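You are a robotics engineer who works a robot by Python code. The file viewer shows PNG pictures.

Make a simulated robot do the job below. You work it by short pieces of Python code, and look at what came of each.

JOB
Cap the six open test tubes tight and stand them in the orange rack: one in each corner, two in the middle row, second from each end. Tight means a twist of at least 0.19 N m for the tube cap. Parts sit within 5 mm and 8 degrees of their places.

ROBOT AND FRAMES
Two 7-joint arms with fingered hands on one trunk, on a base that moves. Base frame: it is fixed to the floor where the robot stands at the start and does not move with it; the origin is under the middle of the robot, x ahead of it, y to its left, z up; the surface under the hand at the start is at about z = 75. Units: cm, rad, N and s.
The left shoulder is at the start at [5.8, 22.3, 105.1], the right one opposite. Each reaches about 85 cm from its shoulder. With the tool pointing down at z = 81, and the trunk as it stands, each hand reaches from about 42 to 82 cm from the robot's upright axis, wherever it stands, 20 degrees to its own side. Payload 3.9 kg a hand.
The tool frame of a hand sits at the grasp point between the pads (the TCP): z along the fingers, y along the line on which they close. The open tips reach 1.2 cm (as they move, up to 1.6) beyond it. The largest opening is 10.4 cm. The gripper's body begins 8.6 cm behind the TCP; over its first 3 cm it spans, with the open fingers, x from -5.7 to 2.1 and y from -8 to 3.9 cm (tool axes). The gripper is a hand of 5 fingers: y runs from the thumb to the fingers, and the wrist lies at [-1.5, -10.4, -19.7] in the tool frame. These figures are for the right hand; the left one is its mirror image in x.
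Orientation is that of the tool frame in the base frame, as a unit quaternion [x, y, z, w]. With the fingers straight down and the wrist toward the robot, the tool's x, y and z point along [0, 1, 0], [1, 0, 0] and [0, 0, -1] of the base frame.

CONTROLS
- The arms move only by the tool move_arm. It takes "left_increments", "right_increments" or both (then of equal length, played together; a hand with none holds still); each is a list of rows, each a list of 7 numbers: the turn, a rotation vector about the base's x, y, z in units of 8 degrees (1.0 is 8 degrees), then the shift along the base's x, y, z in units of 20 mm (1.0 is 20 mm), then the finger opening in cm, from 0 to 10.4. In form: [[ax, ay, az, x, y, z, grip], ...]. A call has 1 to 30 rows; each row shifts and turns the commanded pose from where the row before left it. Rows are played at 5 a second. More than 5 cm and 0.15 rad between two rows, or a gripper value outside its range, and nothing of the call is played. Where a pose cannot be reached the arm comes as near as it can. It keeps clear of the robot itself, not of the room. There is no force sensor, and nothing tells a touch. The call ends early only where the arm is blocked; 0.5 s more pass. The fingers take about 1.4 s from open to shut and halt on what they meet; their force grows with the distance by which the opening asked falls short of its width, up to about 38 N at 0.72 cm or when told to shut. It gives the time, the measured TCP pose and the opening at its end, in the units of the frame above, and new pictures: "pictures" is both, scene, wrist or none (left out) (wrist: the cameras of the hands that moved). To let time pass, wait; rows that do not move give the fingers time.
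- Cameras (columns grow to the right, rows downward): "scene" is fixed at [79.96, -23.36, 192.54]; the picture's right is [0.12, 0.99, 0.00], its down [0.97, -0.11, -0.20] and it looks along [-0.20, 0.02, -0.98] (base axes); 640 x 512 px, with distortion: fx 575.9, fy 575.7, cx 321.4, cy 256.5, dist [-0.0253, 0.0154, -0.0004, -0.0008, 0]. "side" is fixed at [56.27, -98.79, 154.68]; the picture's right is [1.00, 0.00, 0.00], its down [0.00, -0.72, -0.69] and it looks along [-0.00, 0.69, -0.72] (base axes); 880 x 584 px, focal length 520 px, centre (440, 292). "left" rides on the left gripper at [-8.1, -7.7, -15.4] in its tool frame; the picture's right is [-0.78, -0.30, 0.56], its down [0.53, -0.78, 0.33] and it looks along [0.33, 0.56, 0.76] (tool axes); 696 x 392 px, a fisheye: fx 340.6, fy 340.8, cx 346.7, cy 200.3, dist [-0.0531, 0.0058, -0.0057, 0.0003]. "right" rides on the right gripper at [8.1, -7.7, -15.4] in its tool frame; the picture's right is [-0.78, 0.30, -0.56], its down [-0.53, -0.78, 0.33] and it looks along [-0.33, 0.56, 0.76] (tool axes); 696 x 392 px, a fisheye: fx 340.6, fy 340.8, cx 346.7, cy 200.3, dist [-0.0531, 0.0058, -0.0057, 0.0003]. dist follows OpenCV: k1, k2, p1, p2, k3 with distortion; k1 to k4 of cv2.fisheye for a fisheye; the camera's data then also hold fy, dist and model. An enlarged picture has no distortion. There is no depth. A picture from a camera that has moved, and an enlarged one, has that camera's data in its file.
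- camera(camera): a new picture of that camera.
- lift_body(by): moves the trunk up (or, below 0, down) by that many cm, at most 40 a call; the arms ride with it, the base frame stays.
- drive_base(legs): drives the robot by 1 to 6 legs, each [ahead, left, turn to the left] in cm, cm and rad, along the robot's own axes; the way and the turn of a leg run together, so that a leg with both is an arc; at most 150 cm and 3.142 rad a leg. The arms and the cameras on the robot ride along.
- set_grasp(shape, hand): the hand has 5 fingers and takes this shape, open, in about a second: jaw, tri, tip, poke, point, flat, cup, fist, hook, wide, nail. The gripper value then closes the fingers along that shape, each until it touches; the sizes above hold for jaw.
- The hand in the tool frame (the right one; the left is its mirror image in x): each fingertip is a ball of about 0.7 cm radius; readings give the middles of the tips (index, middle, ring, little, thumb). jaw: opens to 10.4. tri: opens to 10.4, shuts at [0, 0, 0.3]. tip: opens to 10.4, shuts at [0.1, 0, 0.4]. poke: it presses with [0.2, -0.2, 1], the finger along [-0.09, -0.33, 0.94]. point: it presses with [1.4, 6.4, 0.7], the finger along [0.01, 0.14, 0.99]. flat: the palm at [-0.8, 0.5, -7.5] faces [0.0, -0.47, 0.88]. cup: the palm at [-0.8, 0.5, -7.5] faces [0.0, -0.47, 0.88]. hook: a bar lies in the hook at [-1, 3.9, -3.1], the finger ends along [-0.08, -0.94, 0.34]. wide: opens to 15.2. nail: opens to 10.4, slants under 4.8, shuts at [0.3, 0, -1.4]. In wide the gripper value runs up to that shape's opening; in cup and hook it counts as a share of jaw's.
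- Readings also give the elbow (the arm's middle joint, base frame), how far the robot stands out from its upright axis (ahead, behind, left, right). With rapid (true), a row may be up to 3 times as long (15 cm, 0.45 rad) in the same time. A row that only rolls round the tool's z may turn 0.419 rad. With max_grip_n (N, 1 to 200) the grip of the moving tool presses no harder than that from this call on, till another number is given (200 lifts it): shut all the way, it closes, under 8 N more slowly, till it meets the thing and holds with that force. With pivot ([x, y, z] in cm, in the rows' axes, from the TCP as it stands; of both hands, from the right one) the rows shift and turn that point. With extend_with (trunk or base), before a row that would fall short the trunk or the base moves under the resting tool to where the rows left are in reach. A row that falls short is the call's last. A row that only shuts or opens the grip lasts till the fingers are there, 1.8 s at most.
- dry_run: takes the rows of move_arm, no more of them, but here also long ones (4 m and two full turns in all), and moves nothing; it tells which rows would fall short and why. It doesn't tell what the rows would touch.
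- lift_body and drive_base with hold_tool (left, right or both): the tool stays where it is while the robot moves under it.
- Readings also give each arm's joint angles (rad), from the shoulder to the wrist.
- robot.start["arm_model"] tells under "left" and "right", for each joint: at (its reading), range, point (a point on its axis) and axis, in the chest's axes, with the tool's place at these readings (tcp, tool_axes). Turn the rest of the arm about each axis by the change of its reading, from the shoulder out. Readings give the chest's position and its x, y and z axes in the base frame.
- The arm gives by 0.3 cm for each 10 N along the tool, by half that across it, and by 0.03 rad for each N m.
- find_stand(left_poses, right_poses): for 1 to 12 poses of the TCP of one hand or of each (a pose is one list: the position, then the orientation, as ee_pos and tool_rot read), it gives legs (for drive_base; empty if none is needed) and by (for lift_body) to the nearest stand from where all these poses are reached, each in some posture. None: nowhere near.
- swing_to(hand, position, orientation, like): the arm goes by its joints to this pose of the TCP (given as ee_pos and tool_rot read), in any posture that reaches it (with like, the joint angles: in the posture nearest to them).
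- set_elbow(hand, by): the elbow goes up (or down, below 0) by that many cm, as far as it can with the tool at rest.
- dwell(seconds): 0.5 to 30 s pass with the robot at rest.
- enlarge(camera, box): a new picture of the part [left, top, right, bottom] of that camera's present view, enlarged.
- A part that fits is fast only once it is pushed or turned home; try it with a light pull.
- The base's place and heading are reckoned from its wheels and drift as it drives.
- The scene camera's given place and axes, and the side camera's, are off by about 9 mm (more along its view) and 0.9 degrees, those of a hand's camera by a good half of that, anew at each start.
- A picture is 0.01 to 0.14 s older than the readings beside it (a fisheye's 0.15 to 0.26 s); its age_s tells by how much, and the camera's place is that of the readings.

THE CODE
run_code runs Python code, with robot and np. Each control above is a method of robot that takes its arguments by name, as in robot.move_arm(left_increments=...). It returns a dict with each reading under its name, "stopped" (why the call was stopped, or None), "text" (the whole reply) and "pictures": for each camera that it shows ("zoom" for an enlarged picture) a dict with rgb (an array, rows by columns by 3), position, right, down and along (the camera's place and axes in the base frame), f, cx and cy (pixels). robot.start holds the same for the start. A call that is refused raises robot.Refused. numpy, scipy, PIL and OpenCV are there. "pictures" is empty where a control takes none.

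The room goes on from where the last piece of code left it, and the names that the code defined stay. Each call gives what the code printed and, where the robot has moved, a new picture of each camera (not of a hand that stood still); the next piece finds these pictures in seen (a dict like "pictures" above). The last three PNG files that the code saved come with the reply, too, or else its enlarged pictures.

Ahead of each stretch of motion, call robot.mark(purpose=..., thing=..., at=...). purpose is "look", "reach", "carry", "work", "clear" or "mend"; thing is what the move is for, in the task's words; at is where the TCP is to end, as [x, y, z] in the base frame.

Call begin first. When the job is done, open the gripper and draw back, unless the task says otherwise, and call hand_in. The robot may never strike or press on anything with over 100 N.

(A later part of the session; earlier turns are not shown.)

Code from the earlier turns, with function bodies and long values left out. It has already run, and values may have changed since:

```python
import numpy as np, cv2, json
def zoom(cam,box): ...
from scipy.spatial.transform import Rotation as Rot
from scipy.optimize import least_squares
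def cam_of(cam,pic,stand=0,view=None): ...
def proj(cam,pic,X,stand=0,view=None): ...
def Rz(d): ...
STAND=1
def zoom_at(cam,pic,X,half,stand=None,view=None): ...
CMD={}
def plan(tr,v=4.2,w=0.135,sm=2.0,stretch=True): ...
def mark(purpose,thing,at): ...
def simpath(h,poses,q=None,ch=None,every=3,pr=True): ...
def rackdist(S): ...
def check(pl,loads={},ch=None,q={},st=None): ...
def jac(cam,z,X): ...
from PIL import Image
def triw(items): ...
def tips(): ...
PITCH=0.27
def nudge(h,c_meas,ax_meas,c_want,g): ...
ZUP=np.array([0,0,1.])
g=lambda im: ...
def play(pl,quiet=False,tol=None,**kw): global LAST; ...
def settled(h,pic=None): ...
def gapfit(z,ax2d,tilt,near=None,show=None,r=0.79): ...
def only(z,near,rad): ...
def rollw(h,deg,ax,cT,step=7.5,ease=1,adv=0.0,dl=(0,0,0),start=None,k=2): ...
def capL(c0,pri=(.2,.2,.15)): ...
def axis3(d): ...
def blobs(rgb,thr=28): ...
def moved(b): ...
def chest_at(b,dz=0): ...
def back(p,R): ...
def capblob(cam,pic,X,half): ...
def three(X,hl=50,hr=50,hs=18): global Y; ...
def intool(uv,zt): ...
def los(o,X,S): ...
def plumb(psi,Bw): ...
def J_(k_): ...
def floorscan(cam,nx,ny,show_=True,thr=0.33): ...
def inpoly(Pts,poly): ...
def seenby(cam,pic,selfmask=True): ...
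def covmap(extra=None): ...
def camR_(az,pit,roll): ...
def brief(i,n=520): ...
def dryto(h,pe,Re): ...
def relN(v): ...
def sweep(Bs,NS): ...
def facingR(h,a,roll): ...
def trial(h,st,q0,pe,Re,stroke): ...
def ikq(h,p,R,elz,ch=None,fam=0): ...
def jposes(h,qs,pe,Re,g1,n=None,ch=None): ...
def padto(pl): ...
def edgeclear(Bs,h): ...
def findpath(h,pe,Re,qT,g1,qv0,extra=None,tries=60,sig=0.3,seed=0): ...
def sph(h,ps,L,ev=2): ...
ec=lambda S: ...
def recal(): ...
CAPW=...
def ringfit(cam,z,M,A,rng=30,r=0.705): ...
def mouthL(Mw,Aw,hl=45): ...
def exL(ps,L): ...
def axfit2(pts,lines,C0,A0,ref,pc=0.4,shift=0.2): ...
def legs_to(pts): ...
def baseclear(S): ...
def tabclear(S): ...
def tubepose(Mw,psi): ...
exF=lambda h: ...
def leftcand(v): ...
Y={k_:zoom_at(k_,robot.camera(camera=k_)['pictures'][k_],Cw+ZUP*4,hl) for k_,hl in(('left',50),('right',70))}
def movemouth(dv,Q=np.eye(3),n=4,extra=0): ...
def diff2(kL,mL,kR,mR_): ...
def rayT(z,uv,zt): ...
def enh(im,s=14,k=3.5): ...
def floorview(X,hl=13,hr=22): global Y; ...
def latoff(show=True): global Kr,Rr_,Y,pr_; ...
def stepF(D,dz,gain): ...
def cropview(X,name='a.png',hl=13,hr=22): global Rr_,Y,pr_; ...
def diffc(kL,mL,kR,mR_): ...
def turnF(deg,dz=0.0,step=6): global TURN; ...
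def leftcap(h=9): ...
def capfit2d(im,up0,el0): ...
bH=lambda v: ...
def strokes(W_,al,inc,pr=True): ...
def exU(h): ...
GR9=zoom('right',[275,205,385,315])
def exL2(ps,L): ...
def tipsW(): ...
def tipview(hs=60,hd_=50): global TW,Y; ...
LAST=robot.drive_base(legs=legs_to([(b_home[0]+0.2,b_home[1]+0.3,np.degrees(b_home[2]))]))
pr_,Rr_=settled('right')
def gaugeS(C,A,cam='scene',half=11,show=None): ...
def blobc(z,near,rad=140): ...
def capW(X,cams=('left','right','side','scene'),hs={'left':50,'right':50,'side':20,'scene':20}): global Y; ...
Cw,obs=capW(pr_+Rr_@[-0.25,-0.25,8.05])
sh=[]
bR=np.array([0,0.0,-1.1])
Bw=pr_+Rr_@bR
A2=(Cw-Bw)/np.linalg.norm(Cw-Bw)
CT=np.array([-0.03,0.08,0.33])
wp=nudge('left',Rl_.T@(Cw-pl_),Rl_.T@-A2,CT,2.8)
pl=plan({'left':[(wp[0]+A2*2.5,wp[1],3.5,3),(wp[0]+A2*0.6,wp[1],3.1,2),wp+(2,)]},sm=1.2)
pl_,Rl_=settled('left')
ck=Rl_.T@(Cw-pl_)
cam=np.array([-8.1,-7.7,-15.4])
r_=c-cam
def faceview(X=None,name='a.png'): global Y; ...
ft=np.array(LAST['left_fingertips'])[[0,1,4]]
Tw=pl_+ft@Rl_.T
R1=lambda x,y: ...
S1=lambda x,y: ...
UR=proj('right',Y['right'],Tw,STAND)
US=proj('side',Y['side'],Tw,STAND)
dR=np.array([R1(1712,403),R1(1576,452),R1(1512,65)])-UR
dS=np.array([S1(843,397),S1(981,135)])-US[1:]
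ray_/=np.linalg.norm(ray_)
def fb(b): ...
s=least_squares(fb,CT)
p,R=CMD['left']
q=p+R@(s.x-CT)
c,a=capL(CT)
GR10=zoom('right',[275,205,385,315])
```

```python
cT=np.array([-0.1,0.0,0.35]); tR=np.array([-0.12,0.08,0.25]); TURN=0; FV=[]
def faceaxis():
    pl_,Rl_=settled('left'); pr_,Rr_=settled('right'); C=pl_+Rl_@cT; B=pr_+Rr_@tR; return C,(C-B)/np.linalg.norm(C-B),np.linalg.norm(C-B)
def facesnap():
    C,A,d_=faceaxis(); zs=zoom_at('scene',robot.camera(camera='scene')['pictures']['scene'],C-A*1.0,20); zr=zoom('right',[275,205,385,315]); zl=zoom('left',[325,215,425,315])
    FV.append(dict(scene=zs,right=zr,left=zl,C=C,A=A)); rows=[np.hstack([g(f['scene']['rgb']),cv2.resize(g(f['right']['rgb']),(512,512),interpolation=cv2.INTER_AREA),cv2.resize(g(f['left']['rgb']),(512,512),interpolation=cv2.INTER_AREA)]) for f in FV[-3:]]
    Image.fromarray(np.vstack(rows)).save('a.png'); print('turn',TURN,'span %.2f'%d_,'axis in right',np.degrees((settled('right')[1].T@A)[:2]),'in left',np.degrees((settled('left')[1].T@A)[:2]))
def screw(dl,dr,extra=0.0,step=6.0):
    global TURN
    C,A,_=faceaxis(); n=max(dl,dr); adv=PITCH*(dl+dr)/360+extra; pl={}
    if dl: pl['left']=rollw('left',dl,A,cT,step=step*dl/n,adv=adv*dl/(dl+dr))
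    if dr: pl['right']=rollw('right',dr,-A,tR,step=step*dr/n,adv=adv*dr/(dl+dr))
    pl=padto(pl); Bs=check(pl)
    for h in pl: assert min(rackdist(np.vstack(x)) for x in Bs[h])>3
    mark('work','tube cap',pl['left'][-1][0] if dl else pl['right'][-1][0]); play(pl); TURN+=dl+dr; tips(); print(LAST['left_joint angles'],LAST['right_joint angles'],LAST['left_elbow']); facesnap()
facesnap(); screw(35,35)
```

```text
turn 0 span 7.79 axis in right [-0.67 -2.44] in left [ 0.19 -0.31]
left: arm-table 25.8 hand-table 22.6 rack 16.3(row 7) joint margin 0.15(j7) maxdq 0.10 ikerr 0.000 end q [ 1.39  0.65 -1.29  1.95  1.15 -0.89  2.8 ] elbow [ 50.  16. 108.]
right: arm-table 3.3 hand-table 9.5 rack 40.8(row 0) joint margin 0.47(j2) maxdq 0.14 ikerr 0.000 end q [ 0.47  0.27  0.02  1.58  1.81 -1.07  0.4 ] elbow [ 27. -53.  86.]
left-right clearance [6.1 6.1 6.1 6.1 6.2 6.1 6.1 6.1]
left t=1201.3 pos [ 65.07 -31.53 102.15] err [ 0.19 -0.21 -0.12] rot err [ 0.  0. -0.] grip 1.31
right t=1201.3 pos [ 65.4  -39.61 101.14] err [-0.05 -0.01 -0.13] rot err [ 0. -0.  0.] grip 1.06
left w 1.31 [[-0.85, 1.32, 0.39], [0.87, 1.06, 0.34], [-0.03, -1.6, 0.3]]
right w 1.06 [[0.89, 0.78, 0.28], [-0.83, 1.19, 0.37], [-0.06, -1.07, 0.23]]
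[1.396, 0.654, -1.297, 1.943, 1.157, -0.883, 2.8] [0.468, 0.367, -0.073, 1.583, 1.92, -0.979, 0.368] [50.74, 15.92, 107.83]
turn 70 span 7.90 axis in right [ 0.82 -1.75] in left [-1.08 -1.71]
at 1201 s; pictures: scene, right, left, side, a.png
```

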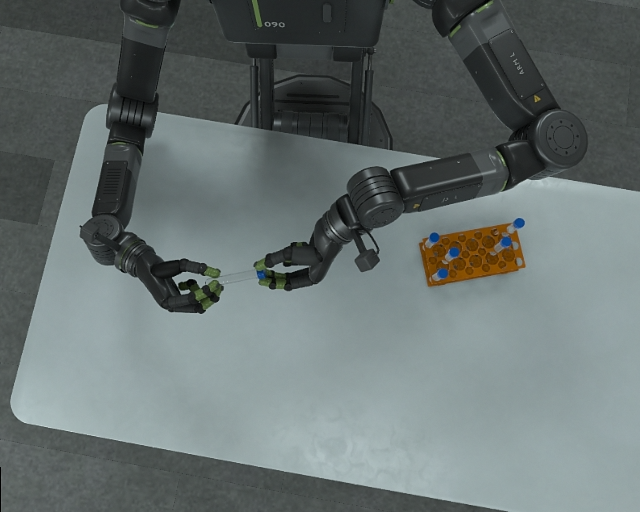

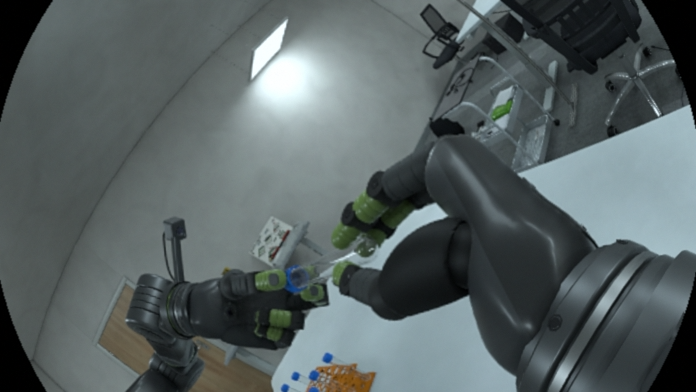

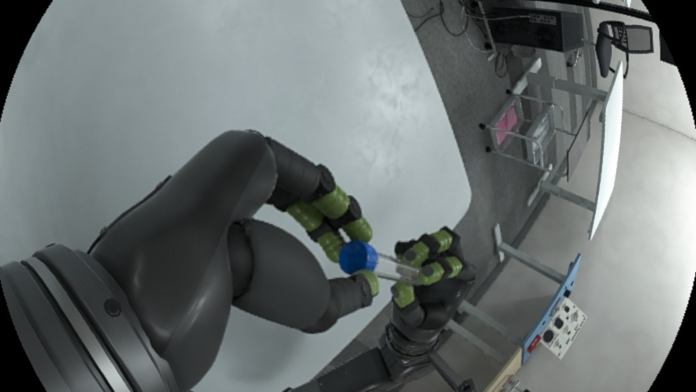

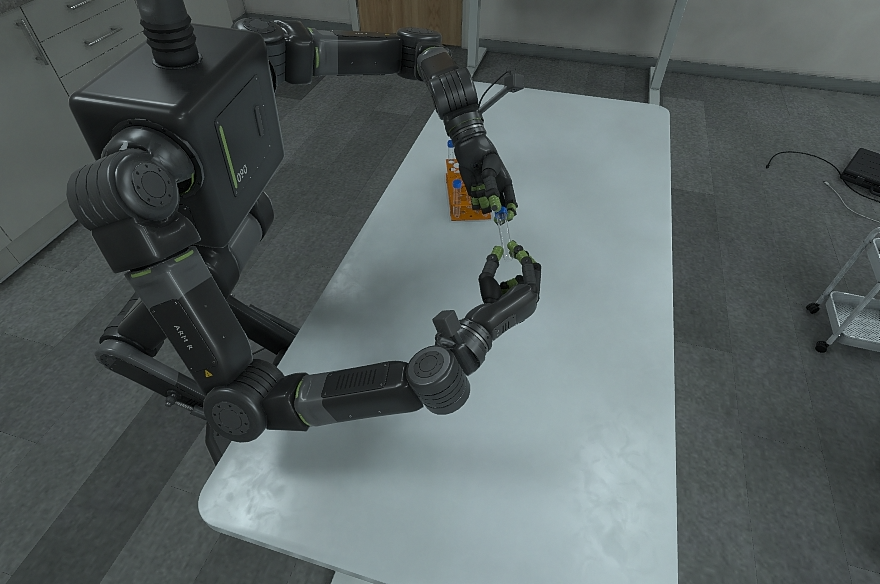

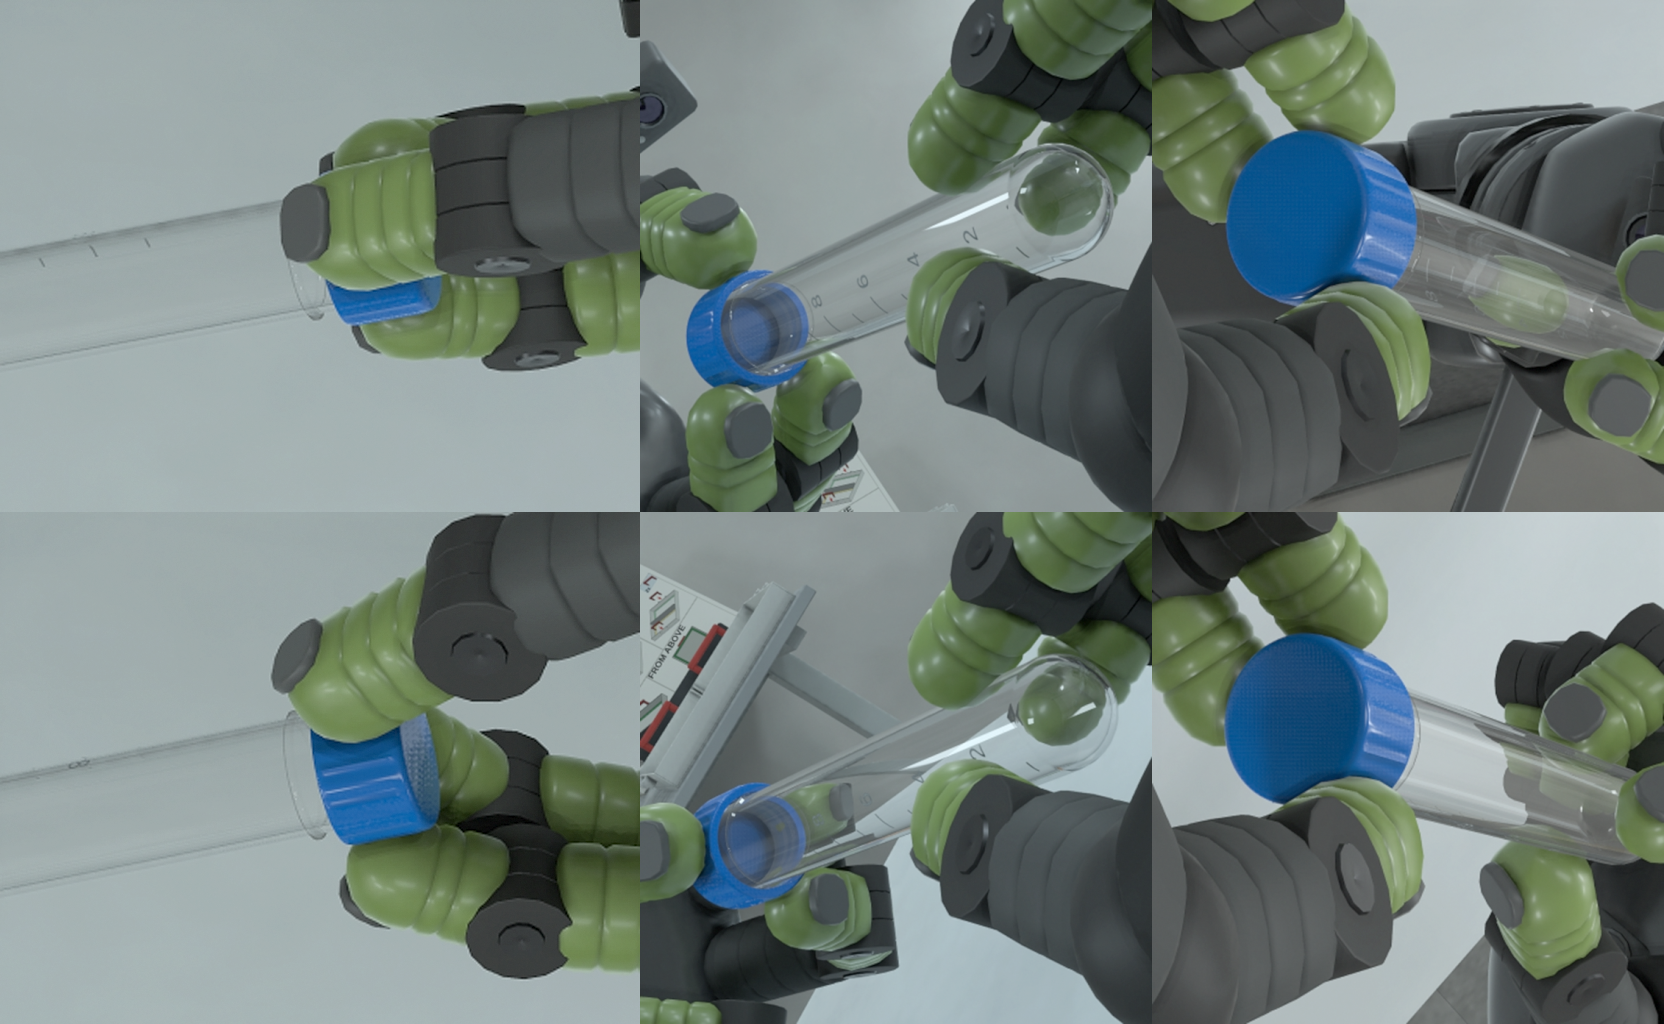

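```python
screw(35,35,extra=0.03); sh=[]
for f in FV[1:]:
    z=f['scene']; u=proj('scene',z,np.array([f['C'],f['C']-f['A']]),STAND); ax=u[1]-u[0]; ax/=np.linalg.norm(ax)
    try: gapfit(z,ax,10,near=blobc(z,u[0]),show=sh,r=0.855)
    except Exception as e: print(e)
Image.fromarray(np.hstack(sh)).save('b.png')
```

```text
left: arm-table 22.8 hand-table 22.1 rack 13.8(row 7) joint margin 0.20(j7) maxdq 0.11 ikerr 0.000 end q [ 1.27  0.69 -1.33  2.05  0.51 -0.72  2.72] elbow [ 49.  17. 105.]
right: arm-table 4.5 hand-table 15.3 rack 40.5(row 7) joint margin 0.77(j2) maxdq 0.14 ikerr 0.000 end q [ 0.63  0.6  -0.29  1.62  1.79 -1.07  1.13] elbow [ 28. -63.  92.]
left-right clearance [6.1 6.1 6.1 6.1 6.1 6.  6.  6. ]
left t=1203.5 pos [ 65.01 -31.49 102.24] err [ 0.08 -0.14  0.01] rot err [0. 0. 0.] grip 1.31
right t=1203.5 pos [ 65.56 -39.77 101.31] err [ 0.02 -0.21 -0.  ] rot err [-0.   -0.01  0.  ] grip 0.71
left w 1.31 [[-0.86, 1.26, 0.44], [0.87, 1.06, 0.34], [-0.03, -1.6, 0.3]]
right w 0.71 [[0.9, 0.8, 0.41], [-0.87, 1.3, 0.37], [0.01, -1.12, 0.29]]
[1.216, 0.682, -1.272, 2.047, 0.527, -0.738, 2.669] [0.627, 0.597, -0.286, 1.625, 1.789, -1.068, 1.126] [48.61, 16.74, 103.79]
turn 140 span 7.75 axis in right [-0.15 -1.7 ] in left [-0.11 -1.83]
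collar line 0.912 below cap centre; tilt 14 cost 1 score 434
collar line 0.888 below cap centre; tilt 13 cost 2 score 471
at 1204 s; pictures: scene, right, left, side, a.png, b.png
```

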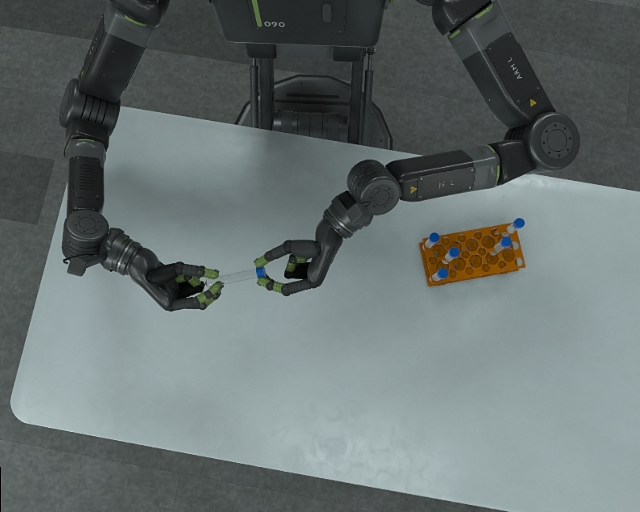

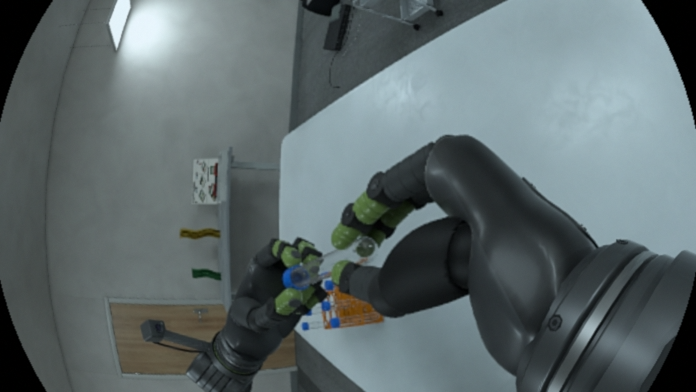

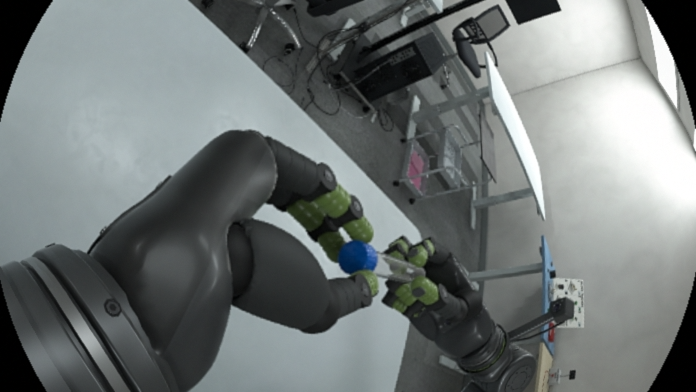

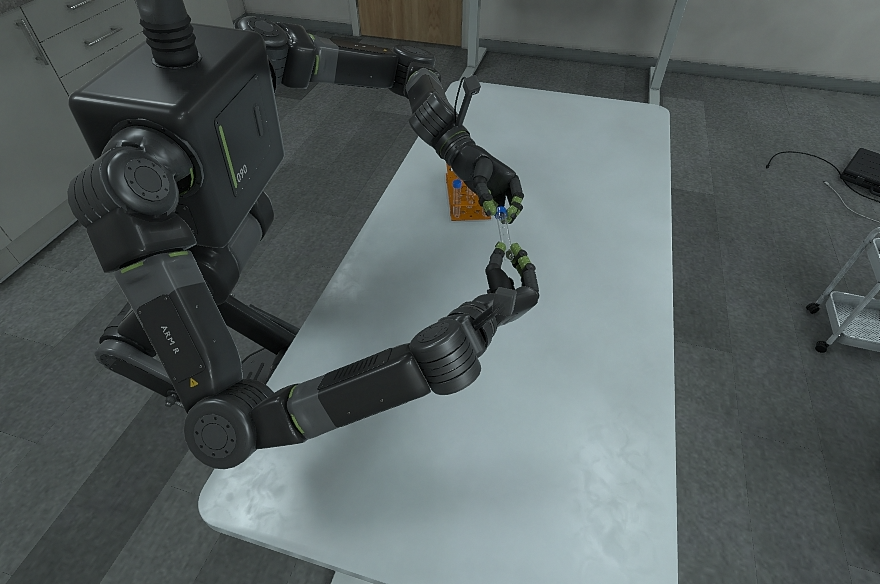

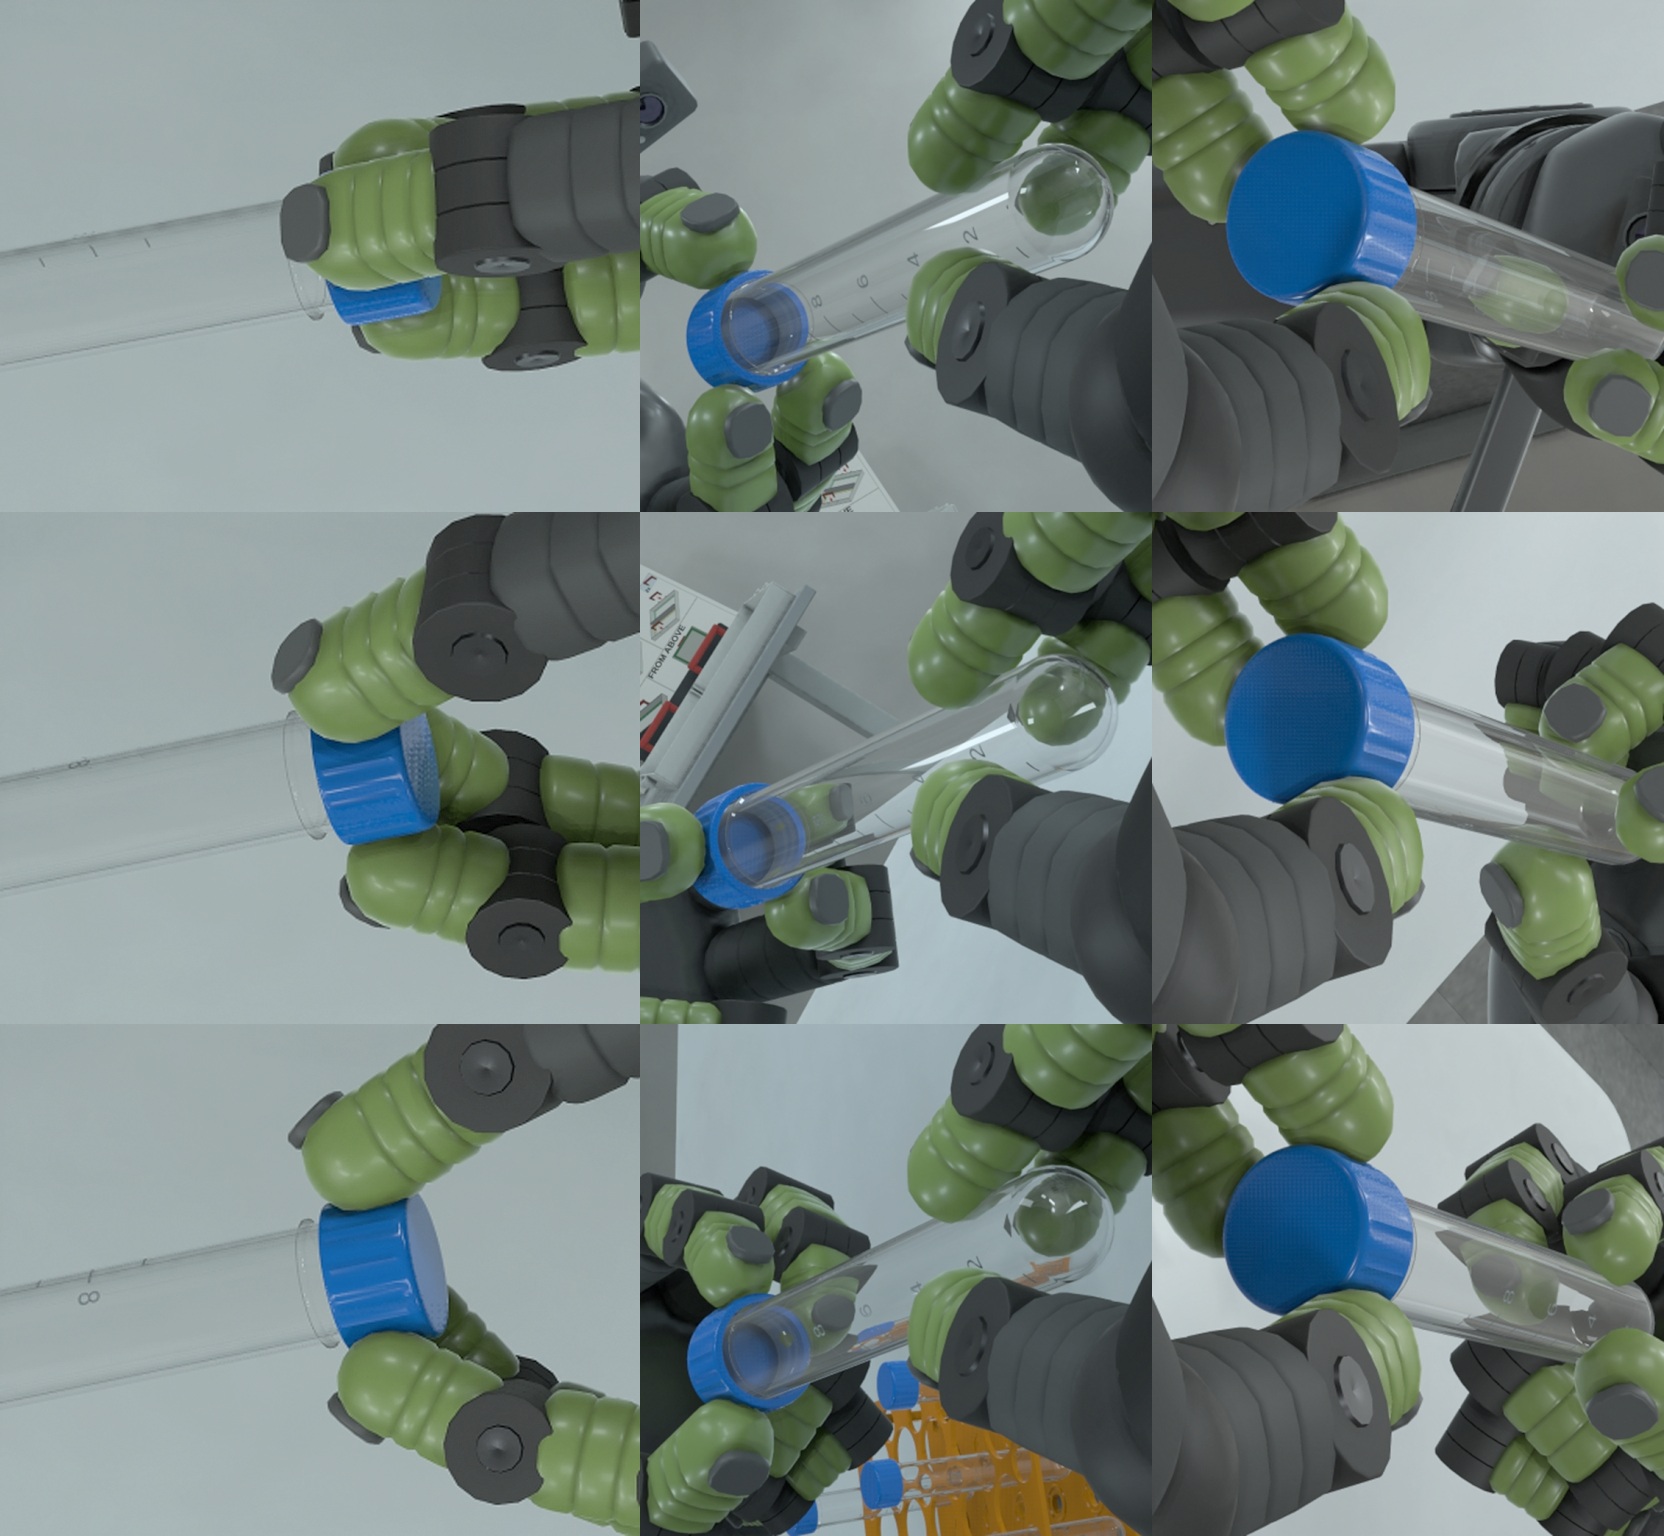

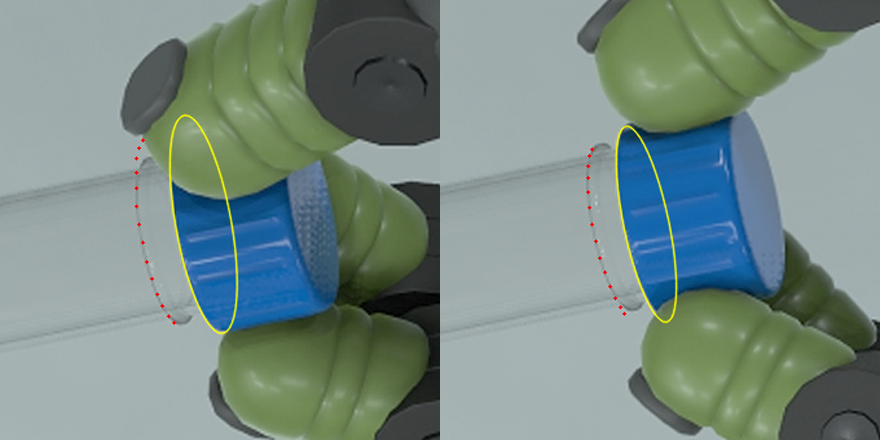

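```python
def gapF(fs):
    sh=[]
    for f in fs:
        z=f['scene']; u=proj('scene',z,np.array([f['C'],f['C']-f['A']]),STAND); ax=u[1]-u[0]; ax/=np.linalg.norm(ax)
        try: gapfit(z,ax,12,near=blobc(z,u[0]),show=sh,r=0.855)
        except Exception as e: print(e)
    if sh: Image.fromarray(np.hstack(sh)).save('b.png')
screw(28,32,extra=0.0); gapF(FV[-2:])
```

```text
left: arm-table 17.7 hand-table 22.1 rack 10.6(row 7) joint margin 0.34(j7) maxdq 0.09 ikerr 0.000 end q [ 1.05  0.68 -1.23  2.02  0.01 -0.53  2.56] elbow [ 47.  17. 100.]
right: arm-table 9.7 hand-table 19.1 rack 40.5(row 5) joint margin 0.64(j6) maxdq 0.09 ikerr 0.000 end q [ 0.87  0.64 -0.47  1.48  1.83 -1.37  1.61] elbow [ 32. -64.  96.]
left-right clearance [6. 6. 6. 6. 6. 6. 6. 6.]
left t=1205.3 pos [ 65.16 -31.54 102.05] err [ 0.18 -0.17 -0.17] rot err [0. 0. 0.] grip 1.27
right t=1205.3 pos [ 65.63 -39.67 101.19] err [ 0.02 -0.14 -0.11] rot err [-0. -0. -0.] grip 0.70
left w 1.27 [[-0.86, 1.26, 0.44], [0.87, 1.0, 0.42], [-0.03, -1.6, 0.3]]
right w 0.70 [[0.9, 0.8, 0.41], [-0.87, 1.3, 0.37], [0.01, -1.12, 0.29]]
[1.042, 0.682, -1.215, 2.019, 0.021, -0.527, 2.541] [0.862, 0.648, -0.464, 1.496, 1.82, -1.363, 1.616] [46.48, 17.14, 99.37]
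turn 200 span 7.70 axis in right [ 0.47 -1.14] in left [ 0.77 -0.9 ]
collar line 0.888 below cap centre; tilt 13 cost 2 score 472
collar line 0.844 below cap centre; tilt 14 cost 3 score 494
at 1205 s; pictures: scene, right, left, side, a.png, b.png
```

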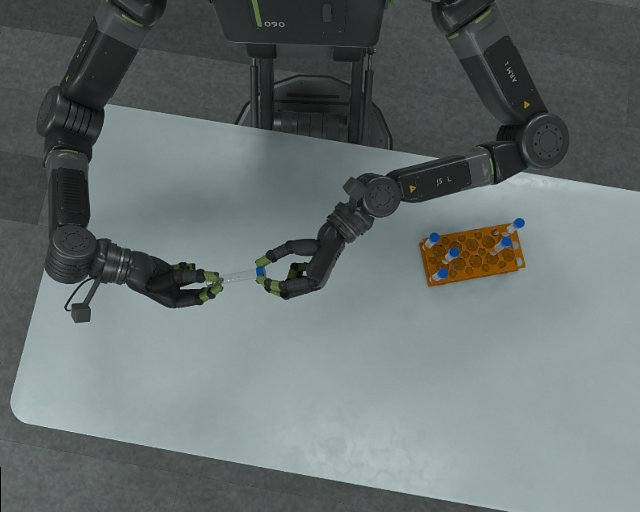

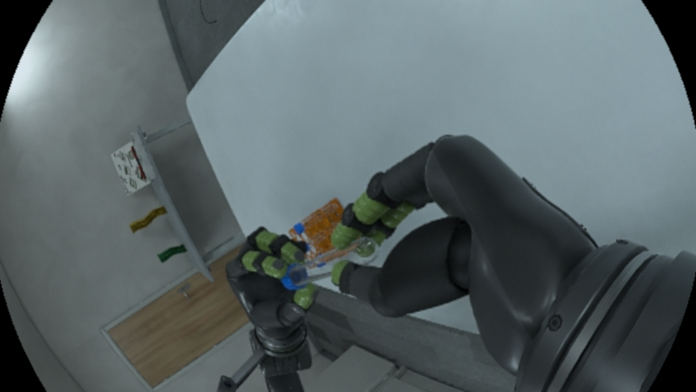

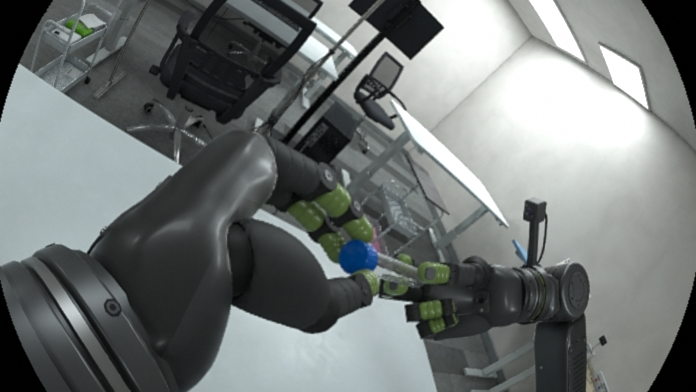

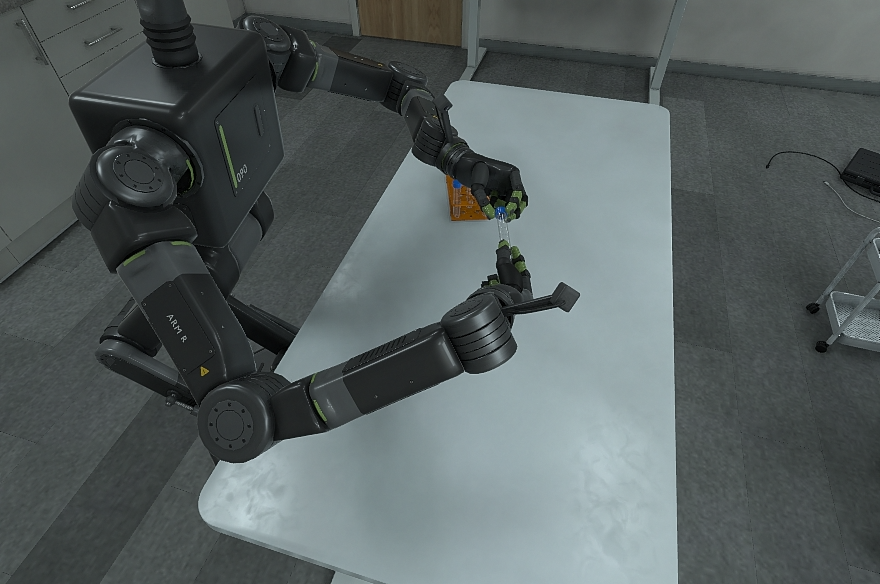

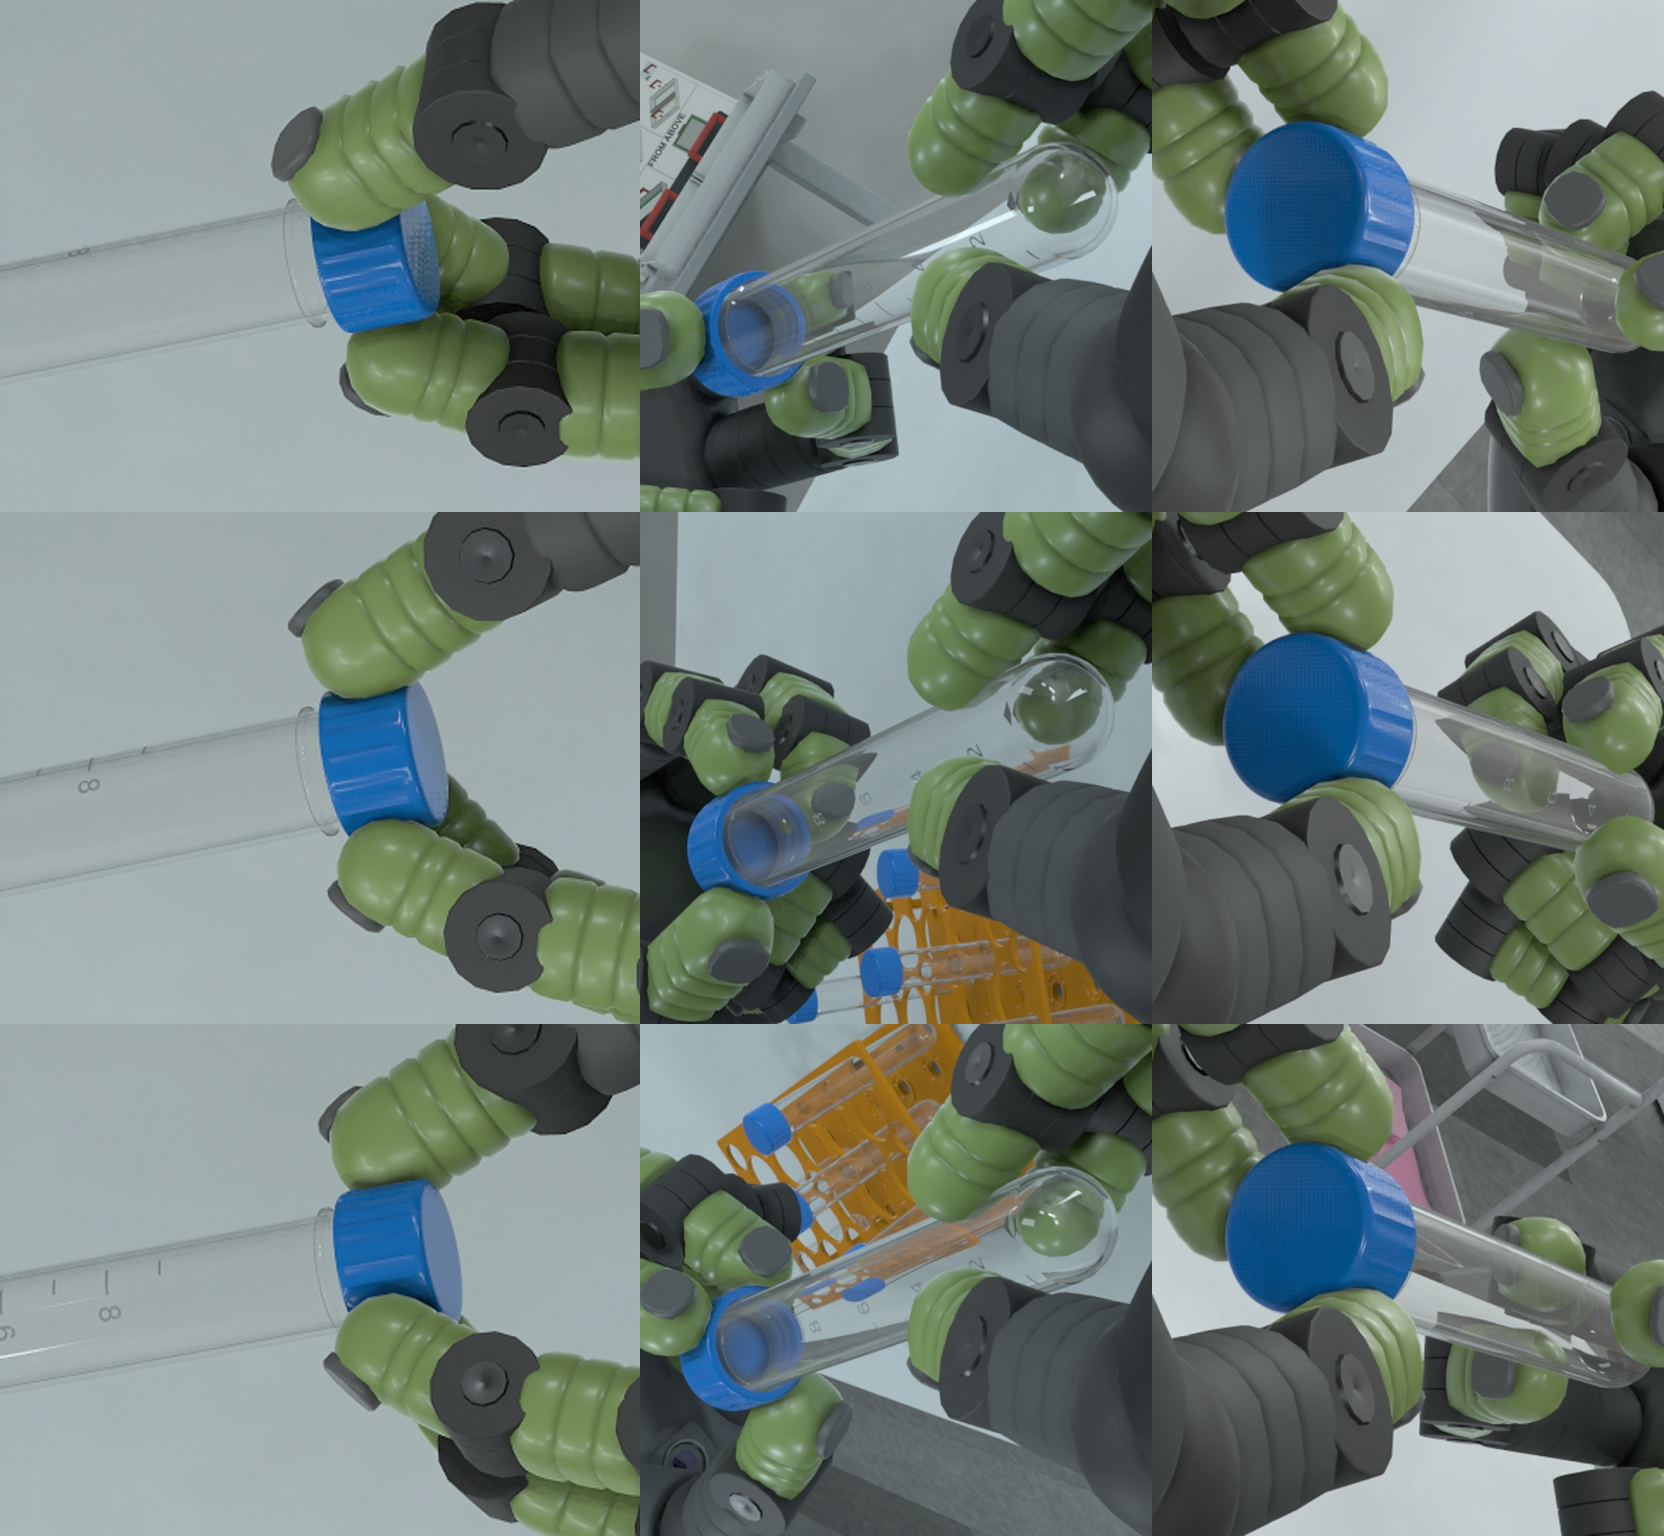

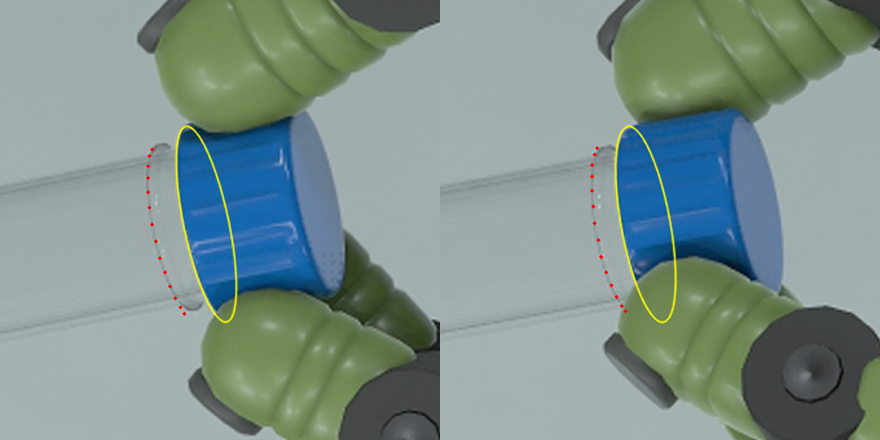

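```python
sh=[]; pic=robot.camera(camera='right')['pictures']['right']; ER=[]
for k_ in 'abc':
    try:
        X=np.array(CAPW[k_]); z=zoom_at('right',pic,X-ZUP*0.4,14); u=proj('right',z,np.array([X,X-ZUP]),STAND); ax=u[1]-u[0]; ax/=np.linalg.norm(ax); e=X-cam_of('right',z,STAND,None)[0]; e/=np.linalg.norm(e); uc=blobc(z,u[0])
        gapfit(only(z,uc,140),ax,np.degrees(np.arcsin(-e[2])),near=uc,show=sh,r=0.855)
    except Exception as e: print(k_,e)
if sh: Image.fromarray(np.hstack(sh)).save('c.png')
screw(16,36,extra=0.0); gapF(FV[-2:])
```

```text
collar line 0.620 below cap centre; tilt 57 cost 86 score 0
collar line 0.840 below cap centre; tilt 23 cost 3 score 60
collar line 1.156 below cap centre; tilt -25 cost 4 score 28
left: arm-table 14.5 hand-table 19.8 rack 9.4(row 7) joint margin 0.46(j7) maxdq 0.05 ikerr 0.000 end q [ 0.91  0.65 -1.12  1.96 -0.28 -0.35  2.48] elbow [45. 17. 96.]
right: arm-table 14.6 hand-table 20.1 rack 40.4(row 7) joint margin 0.25(j6) maxdq 0.07 ikerr 0.000 end q [ 1.12  0.55 -0.63  1.15  1.95 -1.76  2.  ] elbow [ 38. -62. 101.]
left-right clearance [6.  5.9 5.9 5.9 5.9 5.9 5.9 5.9]
left t=1207.4 pos [ 65.3  -31.47 102.14] err [ 0.29 -0.09 -0.09] rot err [ 0.  0. -0.] grip 1.27
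right t=1207.4 pos [ 65.58 -39.72 101.3 ] err [-0.1  -0.22  0.06] rot err [ 0. -0. -0.] grip 0.24
left w 1.27 [[-0.89, 1.28, 0.41], [0.92, 1.12, 0.33], [0.0, -1.49, 0.33]]
right w 0.24 [[0.81, 0.71, 0.41], [-0.88, 0.86, 0.3], [0.04, -0.74, 0.18]]
[0.906, 0.651, -1.11, 1.958, -0.276, -0.349, 2.475] [1.105, 0.552, -0.627, 1.168, 1.946, -1.754, 2.004] [44.77, 16.88, 96.5]
turn 252 span 7.71 axis in right [ 1.04 -1.77] in left [ 0.41 -0.31]
collar line 0.844 below cap centre; tilt 14 cost 3 score 494
collar line 0.824 below cap centre; tilt 2 cost 1 score 353
at 1208 s; pictures: scene, right, left, side, c.png, a.png, b.png
```

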